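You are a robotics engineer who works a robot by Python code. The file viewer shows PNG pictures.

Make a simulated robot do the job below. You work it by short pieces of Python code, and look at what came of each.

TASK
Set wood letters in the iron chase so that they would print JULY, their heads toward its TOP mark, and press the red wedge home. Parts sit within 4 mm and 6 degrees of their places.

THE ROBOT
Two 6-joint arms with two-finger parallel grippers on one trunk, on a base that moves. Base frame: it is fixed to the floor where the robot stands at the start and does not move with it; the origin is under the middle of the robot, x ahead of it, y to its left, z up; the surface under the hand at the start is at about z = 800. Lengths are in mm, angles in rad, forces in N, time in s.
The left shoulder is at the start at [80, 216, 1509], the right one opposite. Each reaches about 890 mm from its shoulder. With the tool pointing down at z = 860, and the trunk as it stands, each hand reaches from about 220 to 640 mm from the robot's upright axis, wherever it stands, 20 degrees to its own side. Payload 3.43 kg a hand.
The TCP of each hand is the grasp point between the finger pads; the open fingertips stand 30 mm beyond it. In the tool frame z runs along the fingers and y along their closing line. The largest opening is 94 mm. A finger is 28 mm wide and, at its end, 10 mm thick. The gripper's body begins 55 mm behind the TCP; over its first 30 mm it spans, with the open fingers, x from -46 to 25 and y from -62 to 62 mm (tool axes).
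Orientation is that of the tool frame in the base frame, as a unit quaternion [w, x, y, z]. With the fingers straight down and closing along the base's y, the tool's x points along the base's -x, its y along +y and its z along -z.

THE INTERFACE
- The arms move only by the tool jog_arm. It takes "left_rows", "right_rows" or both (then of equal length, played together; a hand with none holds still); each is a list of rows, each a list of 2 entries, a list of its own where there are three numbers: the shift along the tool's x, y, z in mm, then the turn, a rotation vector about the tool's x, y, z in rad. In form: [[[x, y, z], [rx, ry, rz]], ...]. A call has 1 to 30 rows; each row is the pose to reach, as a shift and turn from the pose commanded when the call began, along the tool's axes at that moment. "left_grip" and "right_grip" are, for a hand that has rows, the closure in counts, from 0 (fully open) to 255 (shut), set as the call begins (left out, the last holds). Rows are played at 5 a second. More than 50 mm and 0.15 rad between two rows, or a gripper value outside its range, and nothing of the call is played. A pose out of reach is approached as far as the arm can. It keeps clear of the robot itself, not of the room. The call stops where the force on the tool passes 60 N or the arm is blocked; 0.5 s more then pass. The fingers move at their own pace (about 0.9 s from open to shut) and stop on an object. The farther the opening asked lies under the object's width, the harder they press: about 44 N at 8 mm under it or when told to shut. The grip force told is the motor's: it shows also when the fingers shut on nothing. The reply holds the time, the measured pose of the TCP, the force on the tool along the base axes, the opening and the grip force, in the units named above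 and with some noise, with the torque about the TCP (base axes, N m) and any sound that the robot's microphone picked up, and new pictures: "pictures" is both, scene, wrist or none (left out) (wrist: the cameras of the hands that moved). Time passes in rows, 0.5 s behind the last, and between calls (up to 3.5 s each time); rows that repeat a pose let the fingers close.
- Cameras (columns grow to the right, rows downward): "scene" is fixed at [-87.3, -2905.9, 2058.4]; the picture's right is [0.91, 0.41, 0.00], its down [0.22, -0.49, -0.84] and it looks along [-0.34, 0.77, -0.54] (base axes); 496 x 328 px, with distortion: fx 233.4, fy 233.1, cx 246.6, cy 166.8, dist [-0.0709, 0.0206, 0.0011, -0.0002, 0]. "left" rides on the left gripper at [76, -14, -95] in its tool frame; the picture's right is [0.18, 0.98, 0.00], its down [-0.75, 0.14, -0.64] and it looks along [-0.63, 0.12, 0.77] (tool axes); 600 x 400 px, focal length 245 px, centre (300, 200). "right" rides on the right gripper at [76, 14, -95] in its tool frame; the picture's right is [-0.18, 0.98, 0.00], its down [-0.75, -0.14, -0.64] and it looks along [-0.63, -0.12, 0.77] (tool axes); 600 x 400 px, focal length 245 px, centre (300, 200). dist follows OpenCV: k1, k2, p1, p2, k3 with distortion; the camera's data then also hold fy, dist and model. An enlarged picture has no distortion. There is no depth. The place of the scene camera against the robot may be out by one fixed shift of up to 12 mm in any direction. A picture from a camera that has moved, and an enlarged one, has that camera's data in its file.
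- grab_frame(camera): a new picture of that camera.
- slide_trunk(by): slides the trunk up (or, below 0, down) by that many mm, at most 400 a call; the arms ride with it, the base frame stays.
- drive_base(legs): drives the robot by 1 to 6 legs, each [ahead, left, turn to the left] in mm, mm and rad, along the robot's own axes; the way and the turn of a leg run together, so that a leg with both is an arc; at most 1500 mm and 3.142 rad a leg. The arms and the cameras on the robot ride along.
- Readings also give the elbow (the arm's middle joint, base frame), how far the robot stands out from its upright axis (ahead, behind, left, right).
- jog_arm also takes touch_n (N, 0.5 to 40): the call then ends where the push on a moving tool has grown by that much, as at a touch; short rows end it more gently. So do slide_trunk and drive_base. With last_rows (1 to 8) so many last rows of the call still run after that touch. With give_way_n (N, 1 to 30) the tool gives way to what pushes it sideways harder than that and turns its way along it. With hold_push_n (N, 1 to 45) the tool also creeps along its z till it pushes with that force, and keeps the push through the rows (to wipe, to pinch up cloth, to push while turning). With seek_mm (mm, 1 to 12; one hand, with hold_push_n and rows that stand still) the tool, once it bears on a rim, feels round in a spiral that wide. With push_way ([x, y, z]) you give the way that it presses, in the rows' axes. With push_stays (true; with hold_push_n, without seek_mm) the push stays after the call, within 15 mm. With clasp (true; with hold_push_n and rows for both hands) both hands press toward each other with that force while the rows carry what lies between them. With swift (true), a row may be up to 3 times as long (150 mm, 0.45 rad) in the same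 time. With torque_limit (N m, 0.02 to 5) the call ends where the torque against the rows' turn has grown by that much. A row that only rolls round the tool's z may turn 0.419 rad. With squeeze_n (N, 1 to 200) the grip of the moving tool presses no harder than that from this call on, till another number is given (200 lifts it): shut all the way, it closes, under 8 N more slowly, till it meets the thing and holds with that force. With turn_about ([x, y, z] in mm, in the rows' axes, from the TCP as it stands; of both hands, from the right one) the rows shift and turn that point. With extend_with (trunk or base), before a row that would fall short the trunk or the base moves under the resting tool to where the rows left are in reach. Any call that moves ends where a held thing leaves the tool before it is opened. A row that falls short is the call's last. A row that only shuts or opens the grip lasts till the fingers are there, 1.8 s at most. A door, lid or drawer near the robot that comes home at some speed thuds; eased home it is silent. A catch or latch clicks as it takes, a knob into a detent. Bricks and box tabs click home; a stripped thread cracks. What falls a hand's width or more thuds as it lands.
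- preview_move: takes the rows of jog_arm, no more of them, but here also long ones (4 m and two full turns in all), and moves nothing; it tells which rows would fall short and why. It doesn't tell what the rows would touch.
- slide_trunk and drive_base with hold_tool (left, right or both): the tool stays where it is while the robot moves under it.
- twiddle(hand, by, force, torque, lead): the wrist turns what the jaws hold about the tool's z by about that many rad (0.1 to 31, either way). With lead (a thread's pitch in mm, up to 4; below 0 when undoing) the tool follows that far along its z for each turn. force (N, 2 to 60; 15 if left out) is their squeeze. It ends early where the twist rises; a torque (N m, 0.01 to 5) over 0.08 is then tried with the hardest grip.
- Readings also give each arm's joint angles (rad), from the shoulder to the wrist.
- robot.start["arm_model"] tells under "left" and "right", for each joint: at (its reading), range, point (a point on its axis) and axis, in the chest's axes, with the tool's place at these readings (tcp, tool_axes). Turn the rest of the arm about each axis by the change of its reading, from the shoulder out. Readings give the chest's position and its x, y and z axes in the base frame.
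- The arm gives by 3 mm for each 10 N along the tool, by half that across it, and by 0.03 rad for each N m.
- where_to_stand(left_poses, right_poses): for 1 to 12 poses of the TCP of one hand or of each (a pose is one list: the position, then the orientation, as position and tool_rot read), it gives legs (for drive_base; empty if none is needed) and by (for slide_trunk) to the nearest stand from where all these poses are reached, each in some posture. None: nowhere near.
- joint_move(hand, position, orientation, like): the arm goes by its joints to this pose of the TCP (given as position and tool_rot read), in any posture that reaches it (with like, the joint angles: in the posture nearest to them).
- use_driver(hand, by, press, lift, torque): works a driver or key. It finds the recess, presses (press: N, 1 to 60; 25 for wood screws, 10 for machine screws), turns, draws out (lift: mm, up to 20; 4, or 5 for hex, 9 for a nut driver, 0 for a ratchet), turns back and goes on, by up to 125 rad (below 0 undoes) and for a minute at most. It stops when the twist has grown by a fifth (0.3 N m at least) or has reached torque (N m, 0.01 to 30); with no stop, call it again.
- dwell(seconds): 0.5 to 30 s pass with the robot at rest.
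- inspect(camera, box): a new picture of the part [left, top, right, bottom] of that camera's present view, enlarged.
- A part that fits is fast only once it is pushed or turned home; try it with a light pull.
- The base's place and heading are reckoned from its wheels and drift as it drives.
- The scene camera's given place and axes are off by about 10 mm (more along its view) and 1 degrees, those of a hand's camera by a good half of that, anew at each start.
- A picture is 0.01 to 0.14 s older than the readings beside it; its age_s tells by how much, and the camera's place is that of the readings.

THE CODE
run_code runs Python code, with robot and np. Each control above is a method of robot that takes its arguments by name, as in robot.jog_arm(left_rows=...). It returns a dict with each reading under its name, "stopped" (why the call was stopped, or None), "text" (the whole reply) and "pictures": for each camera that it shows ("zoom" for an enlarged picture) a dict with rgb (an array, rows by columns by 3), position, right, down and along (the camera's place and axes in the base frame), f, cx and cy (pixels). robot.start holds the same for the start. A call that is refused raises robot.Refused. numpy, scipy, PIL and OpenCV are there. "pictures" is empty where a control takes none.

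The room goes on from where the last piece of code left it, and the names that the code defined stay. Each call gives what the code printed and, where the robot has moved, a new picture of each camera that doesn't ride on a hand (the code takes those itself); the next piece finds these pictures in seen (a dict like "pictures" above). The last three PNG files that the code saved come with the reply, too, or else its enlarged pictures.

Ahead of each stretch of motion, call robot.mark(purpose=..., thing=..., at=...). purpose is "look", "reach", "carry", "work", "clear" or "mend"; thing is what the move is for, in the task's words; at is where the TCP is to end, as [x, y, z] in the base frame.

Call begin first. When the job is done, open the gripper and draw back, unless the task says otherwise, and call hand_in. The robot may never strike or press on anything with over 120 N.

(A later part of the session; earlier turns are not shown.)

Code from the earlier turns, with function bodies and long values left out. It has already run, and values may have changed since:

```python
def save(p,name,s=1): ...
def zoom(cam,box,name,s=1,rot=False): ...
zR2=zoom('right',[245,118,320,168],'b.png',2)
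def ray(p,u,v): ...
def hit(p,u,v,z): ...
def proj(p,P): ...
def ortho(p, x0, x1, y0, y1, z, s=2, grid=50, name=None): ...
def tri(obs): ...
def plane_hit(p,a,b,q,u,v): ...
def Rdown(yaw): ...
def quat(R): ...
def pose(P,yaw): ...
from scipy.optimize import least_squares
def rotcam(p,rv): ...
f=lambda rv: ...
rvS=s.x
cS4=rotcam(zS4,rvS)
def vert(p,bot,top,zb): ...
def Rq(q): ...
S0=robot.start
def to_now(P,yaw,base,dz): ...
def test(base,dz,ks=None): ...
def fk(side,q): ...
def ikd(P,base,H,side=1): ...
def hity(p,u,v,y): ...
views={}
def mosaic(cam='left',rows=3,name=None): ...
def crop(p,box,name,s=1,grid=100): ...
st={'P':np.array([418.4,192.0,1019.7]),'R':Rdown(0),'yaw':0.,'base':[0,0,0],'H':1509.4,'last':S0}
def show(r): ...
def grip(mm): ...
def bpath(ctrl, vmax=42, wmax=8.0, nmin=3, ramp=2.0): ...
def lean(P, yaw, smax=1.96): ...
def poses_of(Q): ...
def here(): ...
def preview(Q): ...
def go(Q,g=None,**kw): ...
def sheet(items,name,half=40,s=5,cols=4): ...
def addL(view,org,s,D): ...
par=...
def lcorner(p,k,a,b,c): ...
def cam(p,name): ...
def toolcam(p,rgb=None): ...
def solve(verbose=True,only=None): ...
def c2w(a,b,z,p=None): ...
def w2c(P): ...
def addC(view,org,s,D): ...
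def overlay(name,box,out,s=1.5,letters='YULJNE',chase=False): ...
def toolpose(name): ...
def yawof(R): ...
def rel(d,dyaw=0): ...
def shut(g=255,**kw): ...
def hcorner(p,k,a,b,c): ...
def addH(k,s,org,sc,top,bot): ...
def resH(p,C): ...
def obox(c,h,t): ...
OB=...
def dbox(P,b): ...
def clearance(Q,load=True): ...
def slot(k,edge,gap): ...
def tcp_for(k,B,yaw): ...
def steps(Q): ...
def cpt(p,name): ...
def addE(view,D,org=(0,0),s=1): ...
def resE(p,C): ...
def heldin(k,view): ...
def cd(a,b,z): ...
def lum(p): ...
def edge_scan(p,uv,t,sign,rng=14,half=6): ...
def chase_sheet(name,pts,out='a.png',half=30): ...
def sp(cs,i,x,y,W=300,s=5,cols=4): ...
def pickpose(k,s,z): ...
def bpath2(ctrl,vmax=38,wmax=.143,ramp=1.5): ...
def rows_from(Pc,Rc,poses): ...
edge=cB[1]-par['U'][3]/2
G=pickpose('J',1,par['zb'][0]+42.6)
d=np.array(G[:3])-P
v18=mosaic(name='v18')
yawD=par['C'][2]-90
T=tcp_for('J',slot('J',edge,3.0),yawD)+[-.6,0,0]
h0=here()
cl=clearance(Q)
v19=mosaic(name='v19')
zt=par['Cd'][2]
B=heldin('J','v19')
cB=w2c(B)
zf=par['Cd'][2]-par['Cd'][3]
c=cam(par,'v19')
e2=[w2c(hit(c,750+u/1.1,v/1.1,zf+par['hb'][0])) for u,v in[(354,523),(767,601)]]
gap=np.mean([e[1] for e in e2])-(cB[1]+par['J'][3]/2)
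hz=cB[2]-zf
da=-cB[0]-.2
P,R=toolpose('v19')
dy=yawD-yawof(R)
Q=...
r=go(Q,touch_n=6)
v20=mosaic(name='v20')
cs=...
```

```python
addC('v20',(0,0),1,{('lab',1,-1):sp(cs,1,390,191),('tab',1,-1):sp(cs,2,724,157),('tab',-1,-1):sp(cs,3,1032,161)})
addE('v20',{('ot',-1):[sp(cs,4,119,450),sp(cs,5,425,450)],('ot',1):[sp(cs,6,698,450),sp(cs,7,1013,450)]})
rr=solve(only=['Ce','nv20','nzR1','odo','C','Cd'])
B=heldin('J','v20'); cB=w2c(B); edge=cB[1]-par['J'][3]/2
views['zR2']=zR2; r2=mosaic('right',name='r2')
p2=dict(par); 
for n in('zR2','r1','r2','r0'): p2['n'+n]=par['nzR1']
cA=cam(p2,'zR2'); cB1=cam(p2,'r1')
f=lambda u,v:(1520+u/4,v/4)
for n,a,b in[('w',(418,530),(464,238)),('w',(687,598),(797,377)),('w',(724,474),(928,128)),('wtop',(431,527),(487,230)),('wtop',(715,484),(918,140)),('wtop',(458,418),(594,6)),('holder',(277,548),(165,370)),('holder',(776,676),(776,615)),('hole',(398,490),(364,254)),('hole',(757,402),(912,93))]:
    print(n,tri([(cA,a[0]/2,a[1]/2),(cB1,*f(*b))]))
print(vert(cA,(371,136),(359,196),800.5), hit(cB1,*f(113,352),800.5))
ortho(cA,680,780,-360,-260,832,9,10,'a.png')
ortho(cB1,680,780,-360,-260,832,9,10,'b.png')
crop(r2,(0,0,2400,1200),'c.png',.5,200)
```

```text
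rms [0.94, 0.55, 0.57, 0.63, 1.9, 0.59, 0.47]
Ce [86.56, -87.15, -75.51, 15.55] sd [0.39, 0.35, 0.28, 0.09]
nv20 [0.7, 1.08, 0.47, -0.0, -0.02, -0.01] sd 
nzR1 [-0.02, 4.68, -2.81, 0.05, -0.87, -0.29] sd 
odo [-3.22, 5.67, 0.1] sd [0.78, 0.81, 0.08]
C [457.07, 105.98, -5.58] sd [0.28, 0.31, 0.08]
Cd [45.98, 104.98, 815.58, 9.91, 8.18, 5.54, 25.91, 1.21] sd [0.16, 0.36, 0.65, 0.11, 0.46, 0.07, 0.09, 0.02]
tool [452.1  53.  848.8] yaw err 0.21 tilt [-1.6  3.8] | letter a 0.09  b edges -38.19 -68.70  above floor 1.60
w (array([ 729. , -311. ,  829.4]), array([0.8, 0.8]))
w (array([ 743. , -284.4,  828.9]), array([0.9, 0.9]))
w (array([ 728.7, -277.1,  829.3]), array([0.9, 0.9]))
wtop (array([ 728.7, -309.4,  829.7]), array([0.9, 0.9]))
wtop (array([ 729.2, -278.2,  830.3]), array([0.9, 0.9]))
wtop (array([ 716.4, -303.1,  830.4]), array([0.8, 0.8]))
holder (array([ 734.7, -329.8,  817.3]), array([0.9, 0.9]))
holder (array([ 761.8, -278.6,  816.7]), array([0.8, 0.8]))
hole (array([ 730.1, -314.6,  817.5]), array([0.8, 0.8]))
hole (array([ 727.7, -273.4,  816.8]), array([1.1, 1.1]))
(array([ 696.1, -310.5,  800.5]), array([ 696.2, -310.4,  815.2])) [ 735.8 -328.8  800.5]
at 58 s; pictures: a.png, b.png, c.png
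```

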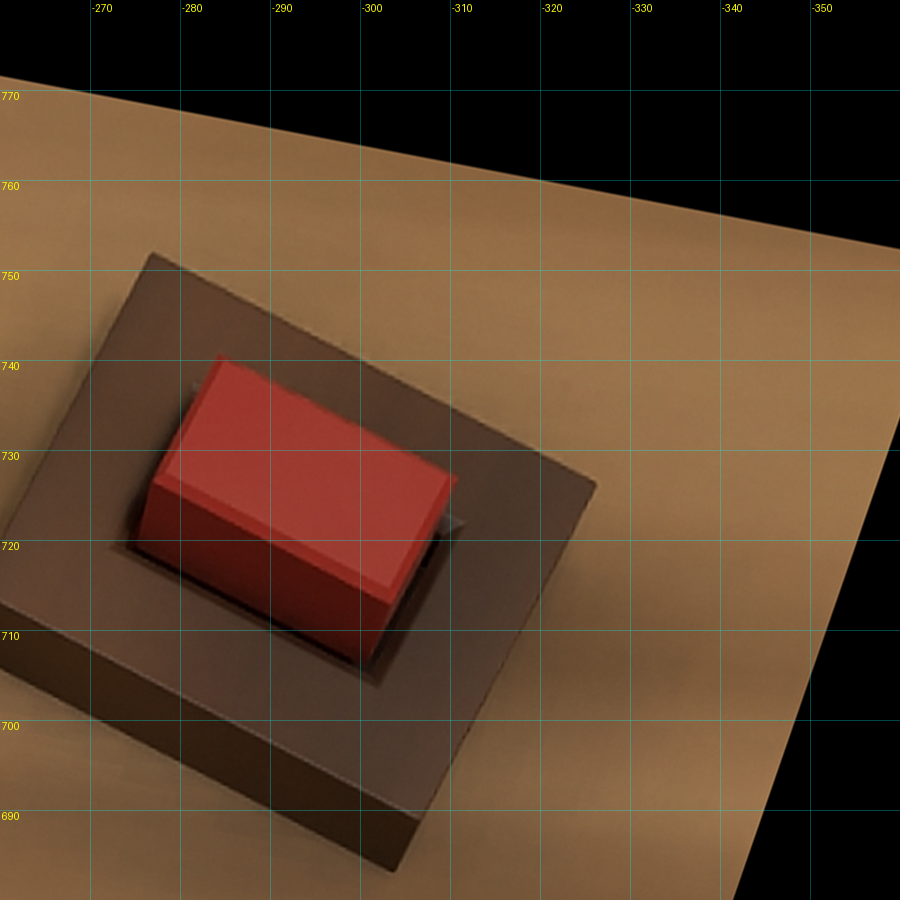

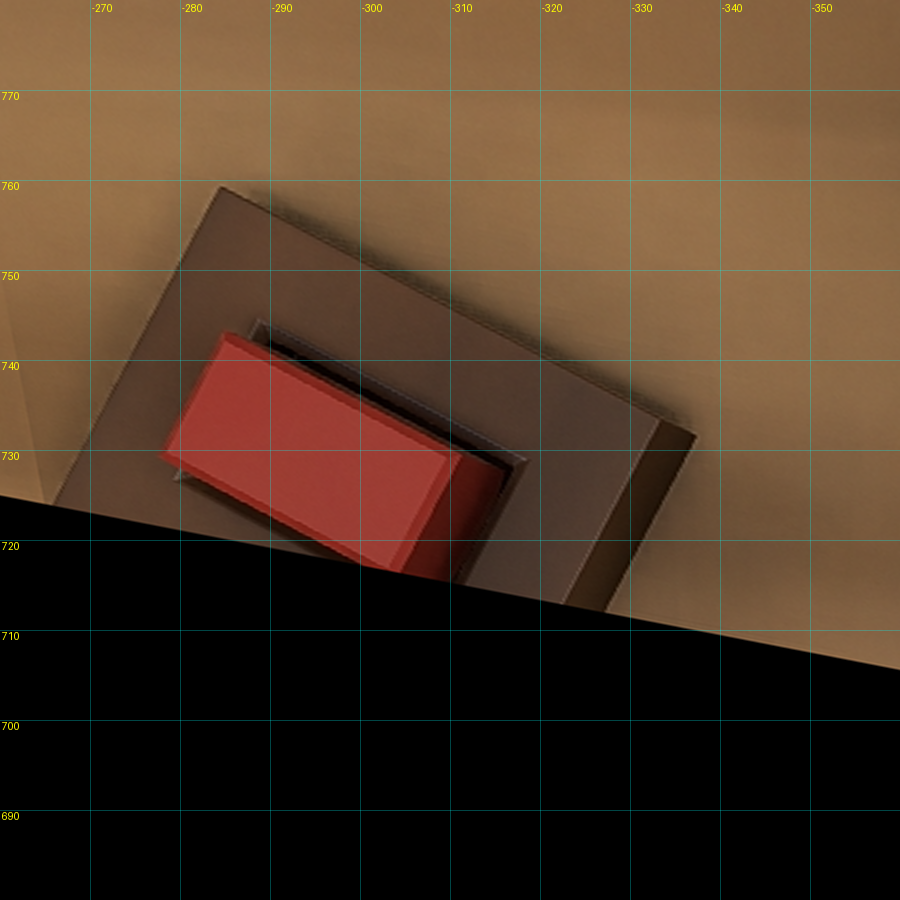

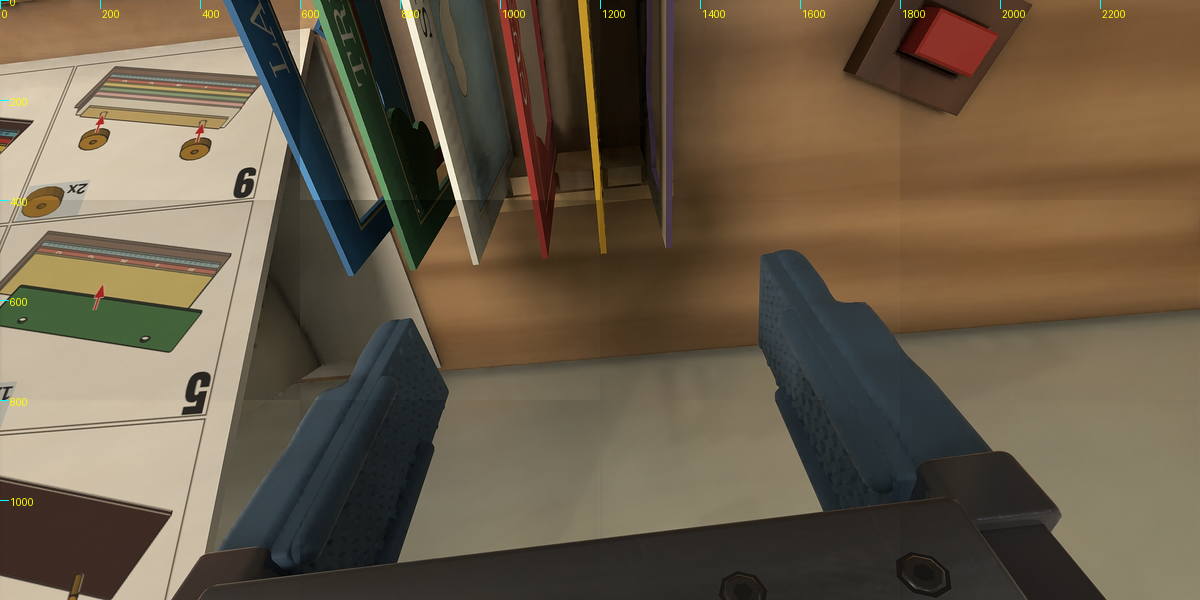

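```python
print('cam px',proj(cS4,[531,-234,1208])*2,'box',hity(cS4,424/2,280/2,-232),hity(cS4,440/2,294/2,-232),hity(cS4,553/2,283/2,-248))
OB['rhand']=obox([735,-457,1100],[85,66,142],0); OB['rarm']=obox([560,-445,1130],[170,50,95],-3.5)
OB['theater']=obox([495,-172,910],[95,88,108],-6)
def clearance(Q,load=True,tipz=None):
    out={}
    for q in Q:
        R,a,Pe=lean(q[:3],q[3]); d=ikd(Pe,st['base'],st['H'])
        E=d['e']+[st['base'][0],st['base'][1],st['H']]; W=Pe+[0,0,205]
        T=lambda pts:np.array(pts,float)@R.T+q[:3]
        parts={'tip':(T([[x,y,tipz or 30] for x in(-14,0,14) for y in(-16,0,16)]+[[x,y,30] for x in(-14,14) for y in(-42,42)]),0),
         'body':(T([[x,y,z] for x in(-46,25) for y in(-62,0,62) for z in(-55,-120)]),0),'cam':(T([[76,-14,-100],[100,-18,-120]]),25),'elbow':(E[None],52),'wrist':(W[None],50),
         'fore':(np.array([E+(W-E)*t-[0,0,37*(1-t)] for t in np.linspace(.15,1,10)]),42)}
        for pn,(pts,rad) in parts.items():
            for on,b in OB.items():
                v=dbox(pts,b).min()-rad; out[pn+'-'+on]=min(out.get(pn+'-'+on,1e9),v)
        out['reach']=min(out.get('reach',1e9),684-d['D']); out['-lean']=min(out.get('-lean',0),-np.degrees(a))
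    return {k:round(float(v)) for k,v in out.items() if v<50}
yawW=-27.8; W0=np.array([728.8,-294,830.2])
GW=W0-Rdown(yawW)@[5.5,0,20]; print(GW)
h0=here()
Q=bpath2([h0,[h0[0],h0[1],905,h0[3]],[480,54,968,-95],[610,40,972,-88],[745,-10,965,-75],[780,-160,950,-55],[GW[0]+6,GW[1]+8,935,-32],[GW[0],GW[1],905,yawW],[GW[0],GW[1],878,yawW]],vmax=38,wmax=.135)
print(len(Q),steps(Q),clearance(Q),preview(np.vstack([Q,list(GW)+[yawW]])))
print(clearance(np.array([list(GW)+[yawW]])))
```

```text
cam px [453.8 297.6] box [ 501.8 -232.  1221.2] [ 519.2 -232.  1209.3] [ 600.7 -248.  1237.2]
[ 733.7 -296.6  850.2]
20 (np.float64(37.15909200808533), 0.1169245226168246) {'tip-card': 29, 'body-rack': 41, 'body-rhand': 18, 'body-rarm': 43, 'cam-theater': 31, 'elbow-theater': 39, 'wrist-rhand': 44, 'fore-theater': 33, 'reach': 19, '-lean': -11} every row is in reach
{'body-rack': 41, 'body-rhand': 18, 'cam-theater': 31, 'wrist-rhand': 44, 'fore-theater': 39, 'reach': 6, '-lean': 0}
at 58 s; pictures: scene
```

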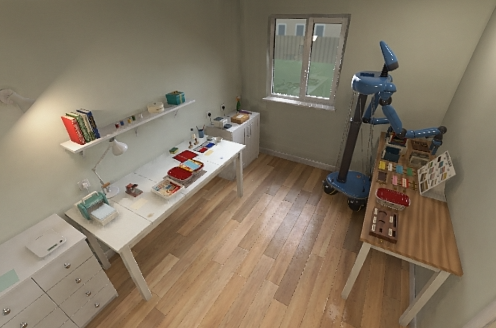

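```python
robot.mark(purpose='clear',thing='wood letter J',at=[float(h0[0]),float(h0[1]),900])
r=shut(grip(59))
robot.mark(purpose='reach',thing='red wedge',at=[float(a) for a in GW])
r=go(Q)
v21=mosaic(name='v21'); v21['r']=r
crop(v21,(900,250,1600,850),'a.png',2)
r3=mosaic('right',name='r3'); crop(r3,(0,0,2400,1200),'c.png',.5,200)
zoom('scene',[375,105,450,155],'b.png',2)
```

```text
t 59.1 stopped None P [452.7, 52.3, 849.2] yaw -95.27 z-axis [0.1 2.8] F [-0.5, 0.7, -0.4] T [0.0, 0.03, 0.0] gap 58.6 0.0 chest [147.3, -208.6, 1388.4] cmd [452.   52.4 849.4]
["left joints allow a turn about the tool's z of: [1.047, -4.887]"]
t 63.6 stopped None P [733.0, -296.7, 879.2] yaw -27.77 z-axis [ 3.9 -1. ] F [-0.1, -0.2, -0.4] T [-0.01, -0.01, 0.03] gap 58.6 0.1 chest [147.5, -208.4, 1388.4] cmd [ 733.7 -296.6  878. ]
["left joints allow a turn about the tool's z of: [2.967, -2.793]"]
b.png (324, 496, 3) {'position': array([  -87.3, -2905.9,  2058.4]), 'right': array([0.9, 0.4, 0. ]), 'down': array([ 0.2, -0.5, -0.8]), 'along': array([-0.3,  0.8, -0.5]), 'f': 1398.7, 'cx': -786.0, 'cy': 394.0, 'age_s': 0.111}
at 64 s; pictures: scene, a.png, c.png, b.png
```

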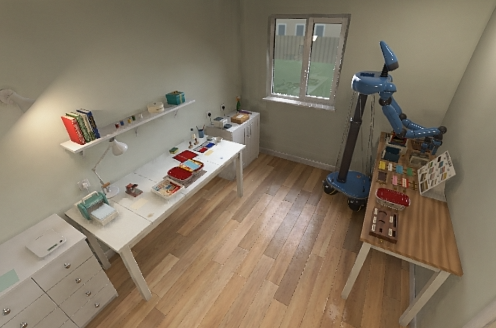

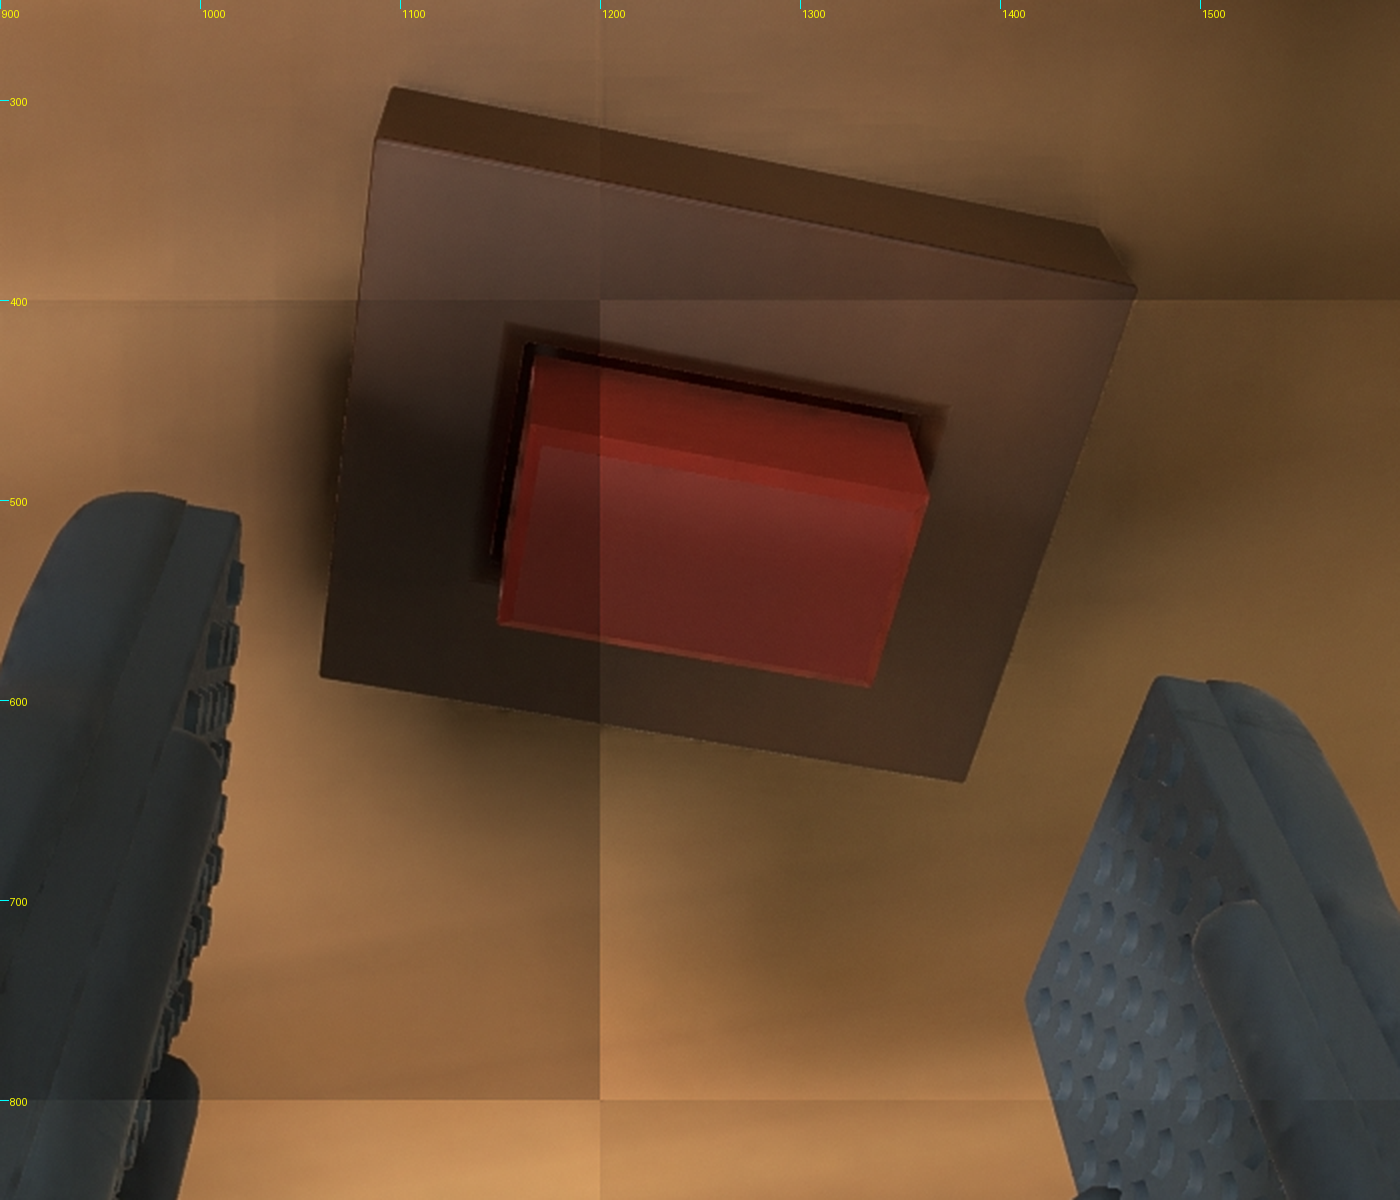

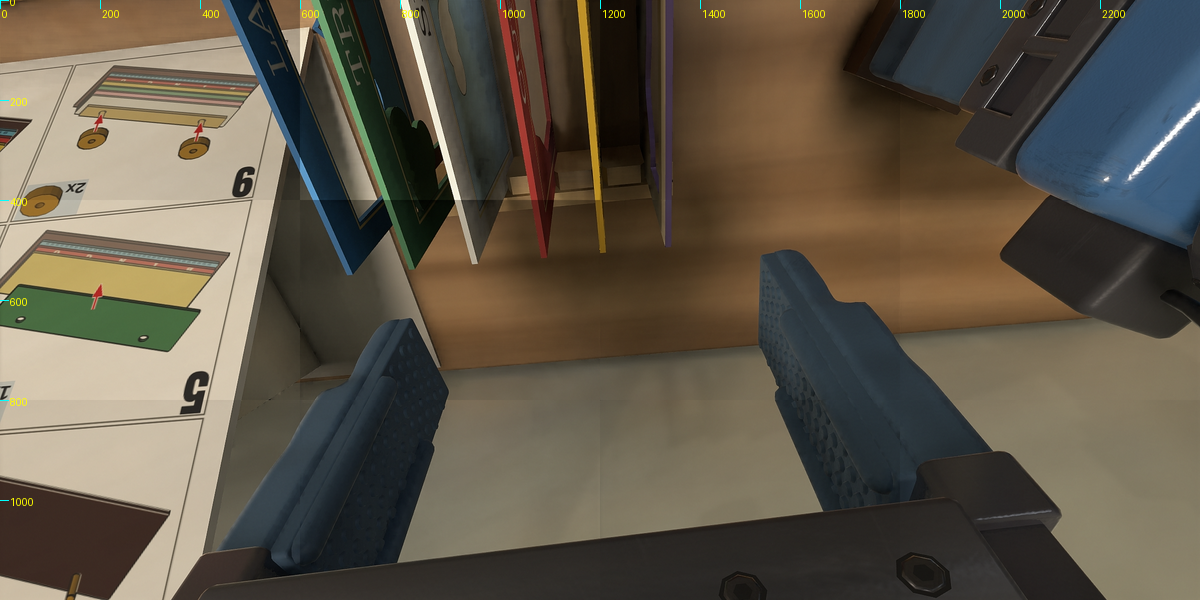

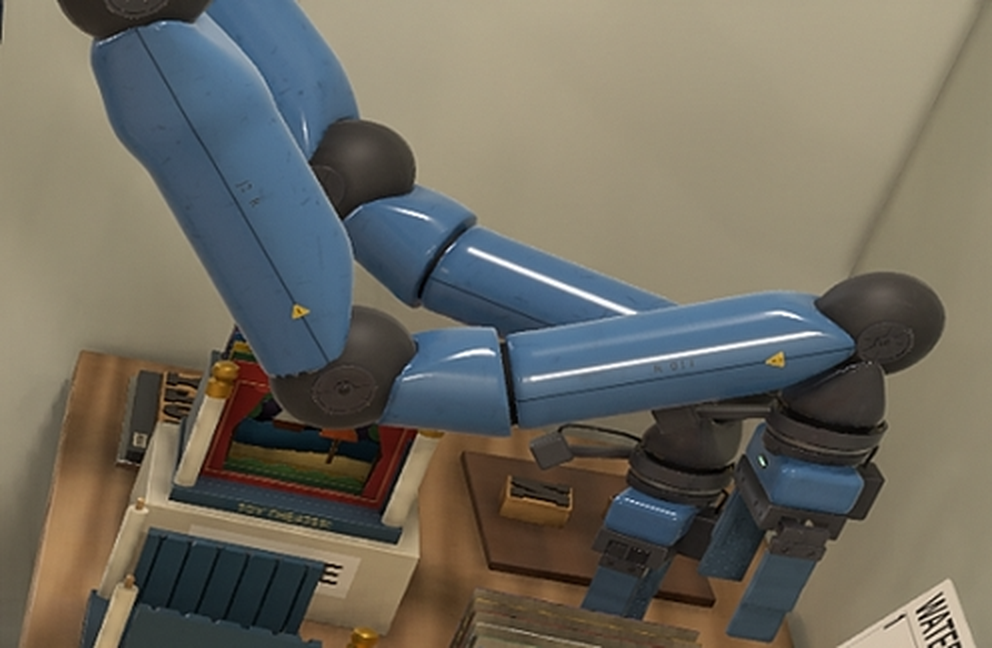

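```python
c=cam(par,'v21'); P,R=toolpose('v21'); print(P,yawof(R))
f=lambda u,v:(900+u/2,250+v/2)
def vert2(c,b,t,zb):
    B=hit(c,*b,zb); d=ray(c,*t); s=((B-c['position'])[:2]@d[:2])/(d[:2]@d[:2]); return B,c['position']+s*d
print(vert2(c,f(393,86),f(375,138),800.3),vert2(c,f(1099,228),f(1137,289),800.3))
for z in(815.5,817):
    Hc=np.array([hit(c,*f(*p),z) for p in[(375,138),(1137,289),(964,783),(319,676)]]); print(z,Hc.mean(0),np.linalg.norm(Hc-np.roll(Hc,1,0),axis=1))
for z in(828,829.3,831):
    Wc=np.array([hit(c,*f(*p),z) for p in[(524,421),(929,494),(872,688),(497,624)]]); e=Wc[1]-Wc[0]+Wc[2]-Wc[3]
    print(z,Wc.mean(0),np.round(np.linalg.norm(Wc-np.roll(Wc,1,0),axis=1),2).tolist(),np.degrees(np.arctan2(e[1],e[0]))-90,R.T@(Wc.mean(0)-P))
print('side',vert2(c,f(524,421),f(535,357),829.3),vert2(c,f(929,494),f(907,422),829.3))
cR=cam(p2,'r2'); crop(r2,(1650,0,2100,260),'a.png',3)
for a,b in[((524,421),(450,402)),((929,494),(724,474)),((872,688),(687,598)),((497,624),(418,530))]: print(tri([(c,*f(*a)),(cA,b[0]/2,b[1]/2)]))
```

```text
[ 733.6 -298.6  879.3] -27.66833369292491
(array([ 696.7, -309.1,  800.3]), array([ 696.7, -309.2,  815.2])) (array([ 723.2, -258.4,  800.3]), array([ 723.2, -258.4,  815.2]))
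815.5 [ 729.  -293.8  815.5] [43.2 57.1 43.2 57.2]
817 [ 728.4 -293.7  817. ] [42.8 56.6 42.8 56.6]
828 [ 728.8 -293.8  828. ] [15.98, 30.06, 16.06, 29.77] -27.533418214140767 [ 6.7  2.3 51.3]
829.3 [ 728.2 -293.7  829.3] [15.83, 29.78, 15.91, 29.49] -27.533418214140738 [ 7.2  2.1 50. ]
831 [ 727.4 -293.5  831. ] [15.63, 29.41, 15.71, 29.13] -27.533418214140895 [ 8.   1.9 48.3]
side (array([ 714.2, -303.3,  829.3]), array([ 714.4, -302.9,  816.4])) (array([ 728. , -276.9,  829.3]), array([ 727.9, -276.9,  815.6]))
(array([ 713.4, -303.4,  831.2]), array([0.4, 0.4]))
(array([ 726.4, -277.1,  832.3]), array([0.1, 0.1]))
(array([ 739.8, -284.1,  833.3]), array([0.1, 0.1]))
(array([ 726.7, -310.1,  832.7]), array([0.6, 0.6]))
at 64 s; pictures: a.png
```

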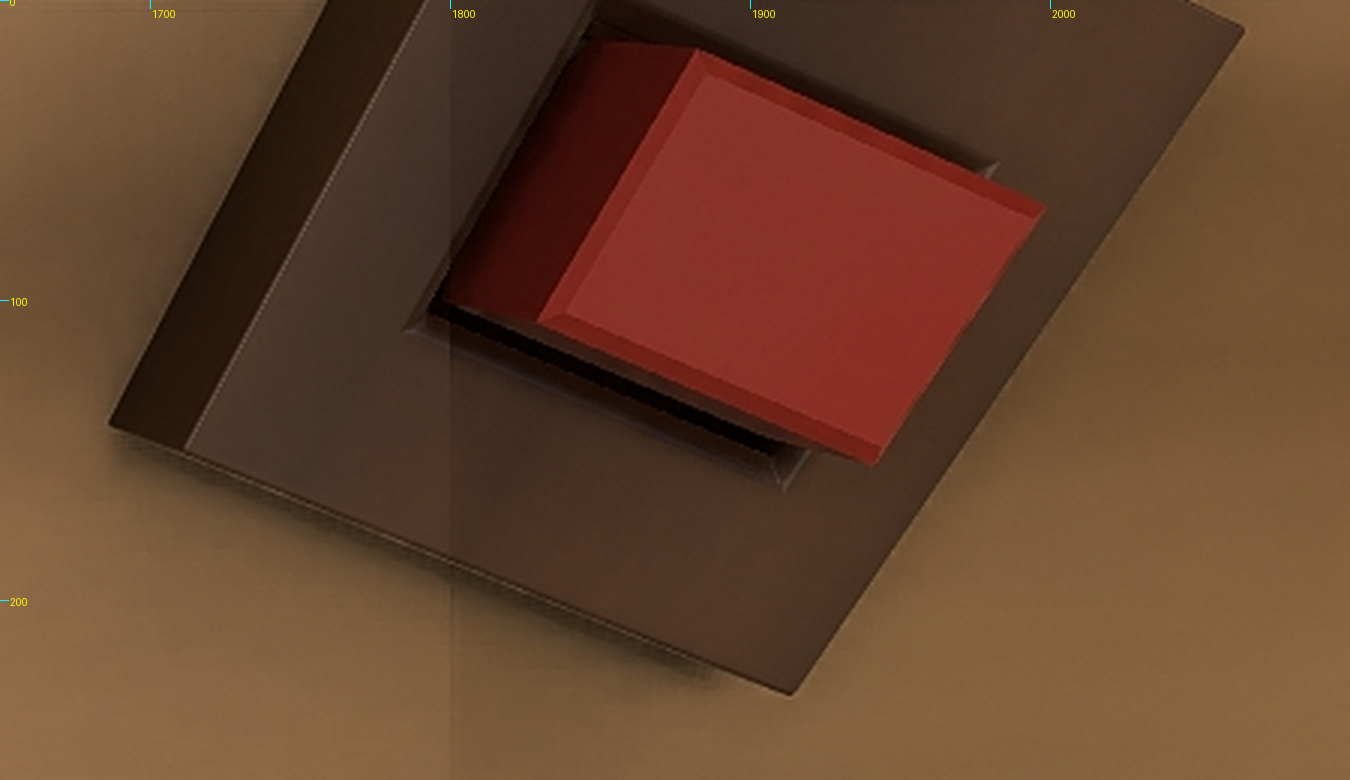

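```python
d=R@np.array([0.9,1.9,0]); d[2]=-30.0
r=go(bpath([here(),rel(d,.15)],vmax=12),g=grip(42))
if r['stopped'] is None and abs(r['left_wrist_force'][2])<3:
    r=shut(255,squeeze_n=200)
v22=mosaic(name='v22'); v22['r']=r
crop(v22,(900,300,1600,900),'a.png',2)
```

```text
t 65.2 stopped None P [734.9, -293.6, 849.2] yaw -27.66 z-axis [ 1.9 -0.5] F [-0.5, 0.0, -0.2] T [0.0, -0.01, -0.01] gap 41.6 0.1 chest [147.3, -208.7, 1388.4] cmd [ 733.8 -294.5  848. ]
["left joints allow a turn about the tool's z of: [2.967, -2.967]"]
t 66.1 stopped None P [734.7, -293.2, 849.3] yaw -27.66 z-axis [2.4 1.5] F [0.8, -0.3, -0.5] T [0.0, 0.02, 0.01] gap 28.5 43.6 chest [147.4, -208.7, 1388.4] cmd [ 733.8 -294.5  848. ]
["left joints allow a turn about the tool's z of: [2.967, -2.967]"]
at 66 s; pictures: scene, a.png
```

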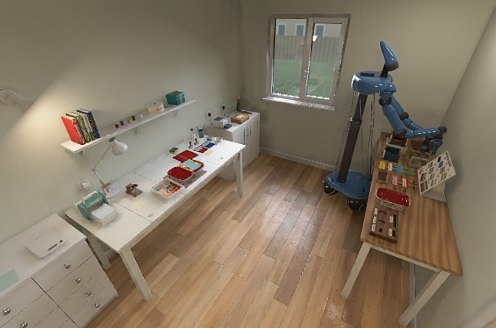

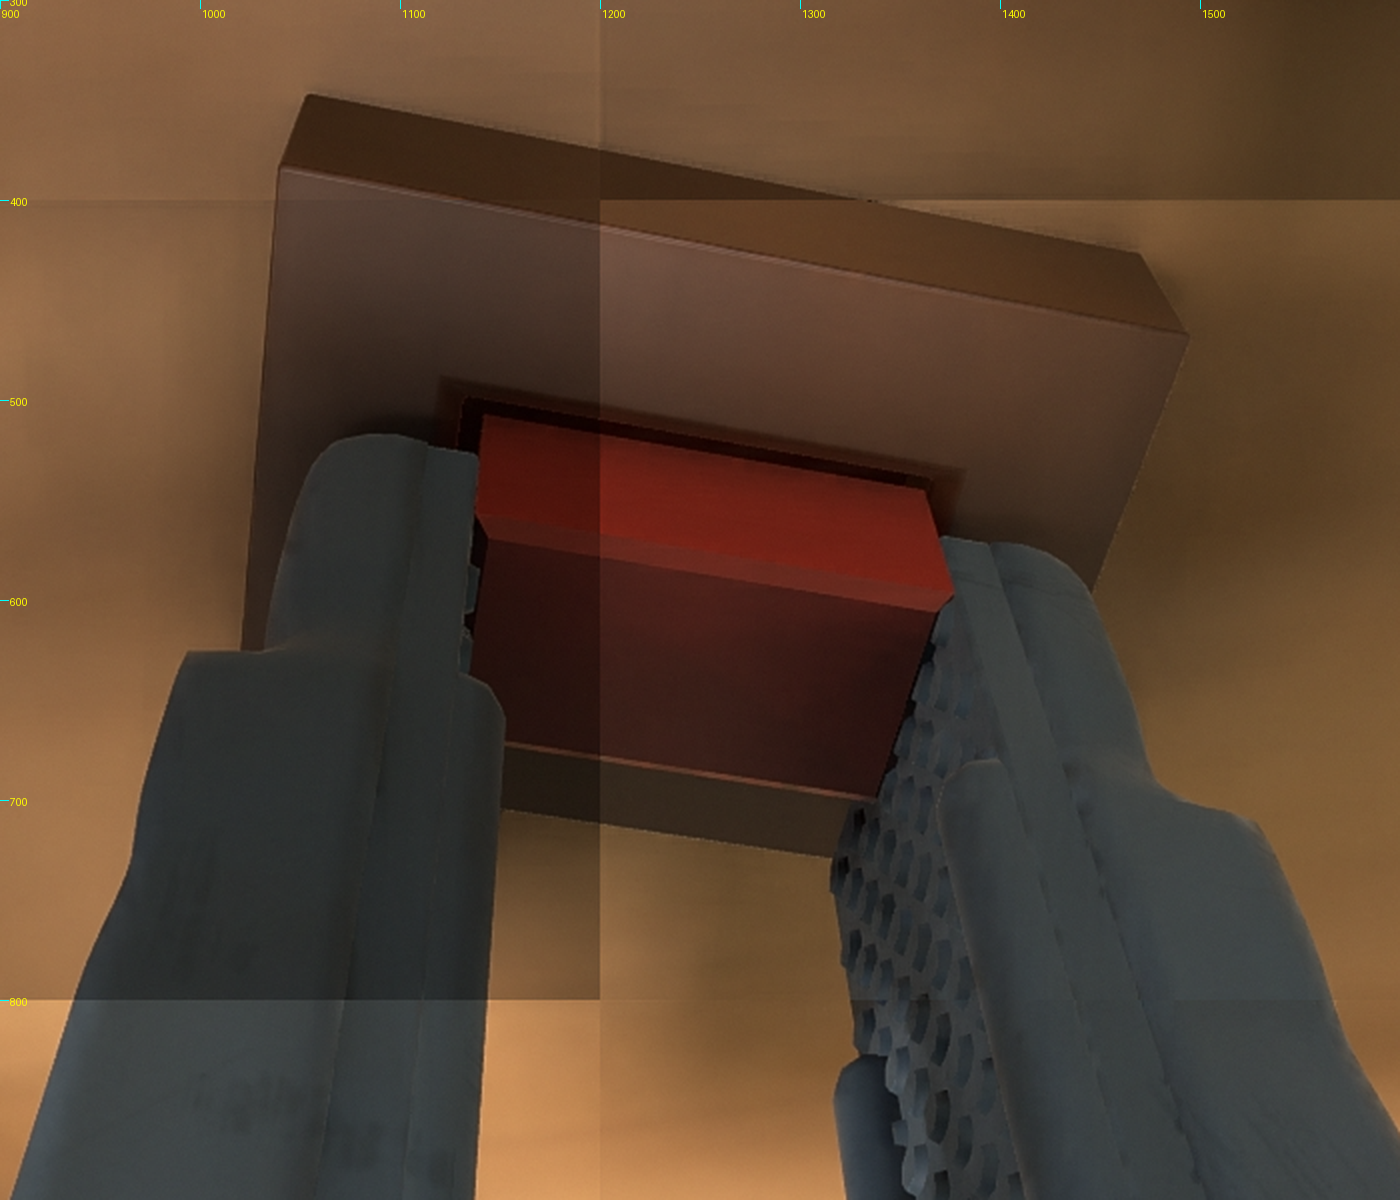

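```python
tc=toolcam(par); f=lambda u,v:np.array([900+u/2,300+v/2])
ob=[((8,-15),f(475,512)),((8,15),f(954,598)),((-8,15),f(878,799))]
s=least_squares(lambda x:np.concatenate([proj(tc,[x[0]+a,x[1]+b,x[2]])-uv for (a,b),uv in ob]),[6,0,21]); Wt=s.x; print(Wt,s.fun)
P,R=toolpose('v22'); c=cam(par,'v22')
Hc=np.array([hit(c,*f(*p),815.3) for p in[(279,166),(1191,336)]]); print(P,Hc,np.linalg.norm(Hc[1]-Hc[0]))
zf=par['Cd'][2]-par['Cd'][3]
T=c2w(0,par['Ce'][1]+8.5,zf)-Rdown(yawD)@[Wt[0],0,49]; print(T)
h0=here()
up=np.array([rel([0,0,z]) for z in(5,18)])
Q=bpath2([list(up[-1]),[h0[0],h0[1],905,h0[3]],[h0[0]+6,h0[1]+10,945,-32],[782,-160,962,-55],[748,-10,980,-75],[610,36,988,-88],[478,40,982,-95],[T[0],T[1],925,yawD],[T[0],T[1],T[2]+27,yawD]],vmax=36,wmax=.135,ramp=1)
Q=np.vstack([up,Q]); cl=clearance(Q,tipz=50); print(len(Q),steps(Q),cl); print(Q[:5],Q[-4:])
assert len(Q)<=30 and min(v for k,v in cl.items() if k not in('-lean','reach'))>15 and steps(Q)[1]<.15
robot.mark(purpose='carry',thing='red wedge',at=[float(a) for a in T])
r=go(Q)
v23=mosaic(name='v23'); v23['r']=r
overlay('v23',(750,0,1900,1050),'b.png',1.2,letters='',chase=True)
zt=par['Cd'][2]
cs=chase_sheet('v23',[('lab',1,-1),('wl',-1,1),('wl',1,1),('ot',1,-1),('tab',1,-1),('tab',-1,-1),(-46,-20,zt),(46,-65,zt)])
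```

```text
[ 5.3  0.1 22.8] [ 0.4  0.5 -1.7 -2.1  1.3  1.8]
[ 735.1 -293.7  848.6] [[ 696.7 -306.7  815.3]
 [ 723.  -256.2  815.3]] 56.94406014843113
[448.9  22.4 854.7]
23 (np.float64(34.87303015150591), 0.10743390413424135) {'tip-card': 29, 'body-rack': 43, 'body-rhand': 20, 'body-rarm': 44, 'cam-theater': 31, 'elbow-theater': 39, 'wrist-rhand': 47, 'fore-theater': 37, 'reach': 8, '-lean': -14}
[[ 733.8 -294.5  853.   -27.7]
 [ 733.8 -294.5  866.   -27.7]
 [ 734.  -294.   883.4  -27.8]
 [ 737.3 -286.7  917.1  -30. ]
 [ 746.6 -262.7  939.6  -35.5]] [[478.9  32.6 959.7 -94.6]
 [458.3  26.7 932.5 -95.3]
 [449.8  22.9 899.1 -95.6]
 [448.9  22.4 881.7 -95.6]]
t 71.2 stopped None P [448.4, 23.1, 881.0] yaw -95.27 z-axis [1.6 4.2] F [-0.2, -0.5, 0.2] T [0.01, 0.01, 0.01] gap 28.5 44.2 chest [146.9, -208.7, 1388.4] cmd [448.9  22.4 881.7]
["left joints allow a turn about the tool's z of: [1.222, -4.712]"]
at 71 s; pictures: scene, b.png, a.png
```

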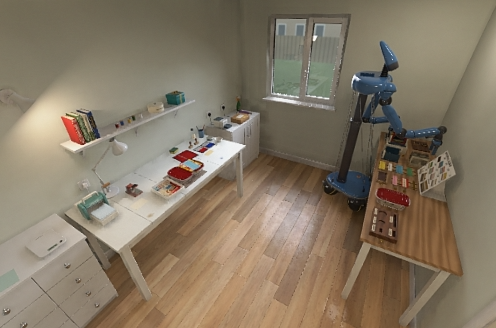

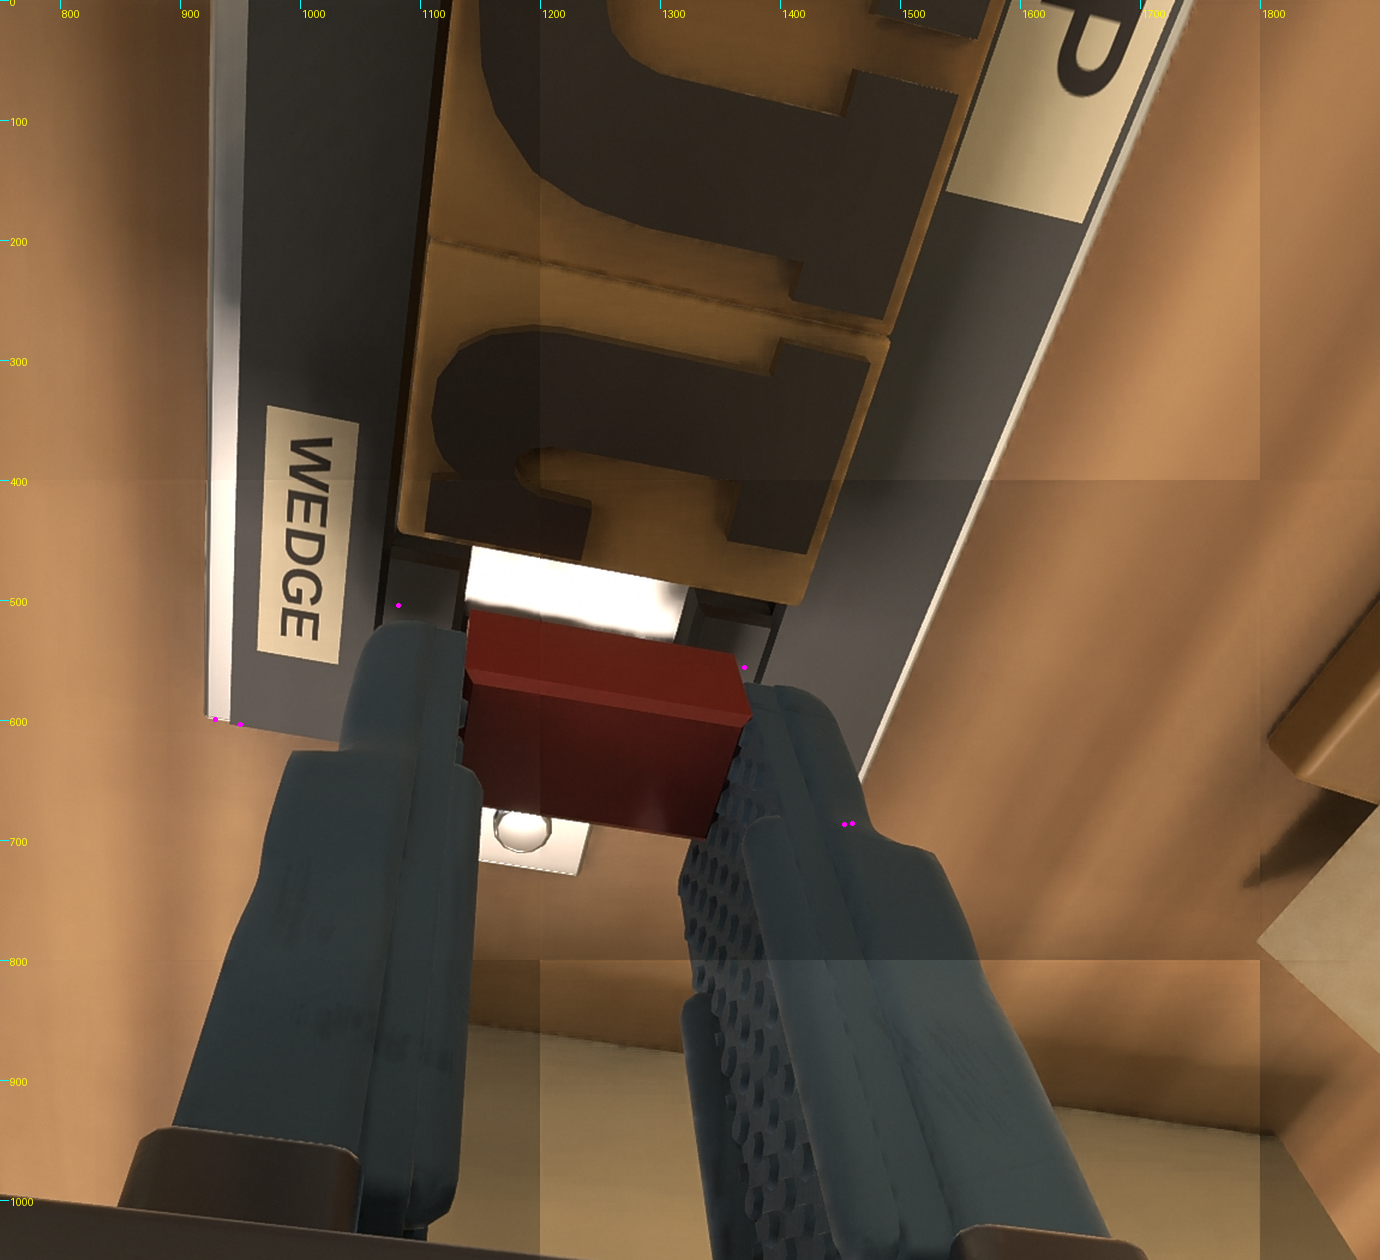

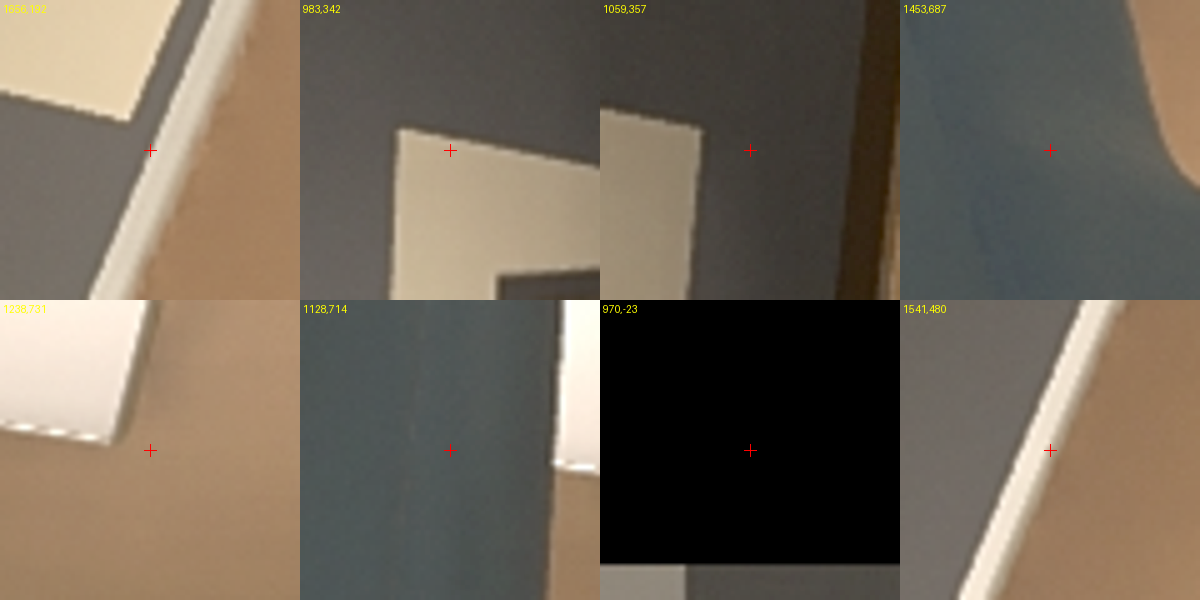

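```python
g=lambda u,v:(750+u/1.2,v/1.2)
addC('v23',(0,0),1,{('lab',1,-1):sp(cs,0,129,123),('wl',-1,1):sp(cs,1,398,127),('wl',1,1):sp(cs,2,703,129),('tab',1,-1):sp(cs,4,117,446),('lab',-1,-1):g(945,190),('wl',-1,-1):g(257,650),('wl',1,-1):g(338,664),('ot',-1,-1):g(230,723)})
addE('v23',{('ot',-1):[sp(cs,6,685,585)],('ot',1):[sp(cs,7,1020,450)]})
rr=solve(only=['Ce','nv23'])
P,R=toolpose('v23'); c=cam(par,'v23'); tc=toolcam(par); zf=par['Cd'][2]-par['Cd'][3]
print(P,yawof(R)-yawD,R[:2,2]*1000,'floor',zf)
print('wedge shoulder centre',w2c(P+R@Wt),'lower',w2c(P+R@(Wt+[0,0,24])))
print('J edge',[w2c(hit(c,*g(*p),zf+par['hb'][0])) for p in[(395,532),(802,607)]])
for p in[(471,609),(733,655)]:
    d=ray(tc,*g(*p)); t=(Wt[0]+8-tc['position'][0])/d[0]; print('lower edge',tc['position']+t*d)
print(proj(rotcam(S0['pictures']['scene'],rvS),P+R@Wt))
zz=zoom('scene',[380,118,410,138],'a.png',2); print(proj(rotcam(zz,rvS),P+R@Wt)*2)
im=crop(v23,(1060,420,1440,720),'b.png',3.5); im.point(lambda x:255*(x/255)**0.6).save('b.png')
im=crop(v22,(1090,460,1410,640),'c.png',4); im.point(lambda x:255*(x/255)**0.5).save('c.png')
```

```text
rms [0.94, 0.56, 0.58, 0.6, 1.88, 0.59, 0.46]
Ce [86.61, -87.19, -75.54, 15.56] sd [0.38, 0.35, 0.28, 0.09]
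nv23 [1.02, -0.55, -0.85, -0.01, -0.03, 0.04] sd 
[448.7  23.3 879.9] 0.28042874838158127 [0.3 2.9] floor 805.6215051004668
wedge shoulder centre [ -0.1 -77.8 857.1] lower [ -0.1 -77.7 833.1]
J edge [array([-25.2, -69.5, 825.4]), array([ 26.1, -69.3, 825.4])]
lower edge [ 13.3 -14.9  37.2]
lower edge [13.3 15.1 37.2]
[394.7 135.3]
a.png (324, 496, 3) {'position': array([  -87.3, -2905.9,  2058.4]), 'right': array([0.9, 0.4, 0. ]), 'down': array([ 0.2, -0.5, -0.8]), 'along': array([-0.3,  0.8, -0.5]), 'f': 3374.9, 'cx': -1963.8, 'cy': 743.3, 'age_s': 0.112}
[354.7 574.5]
at 71 s; pictures: a.png, b.png, c.png
```

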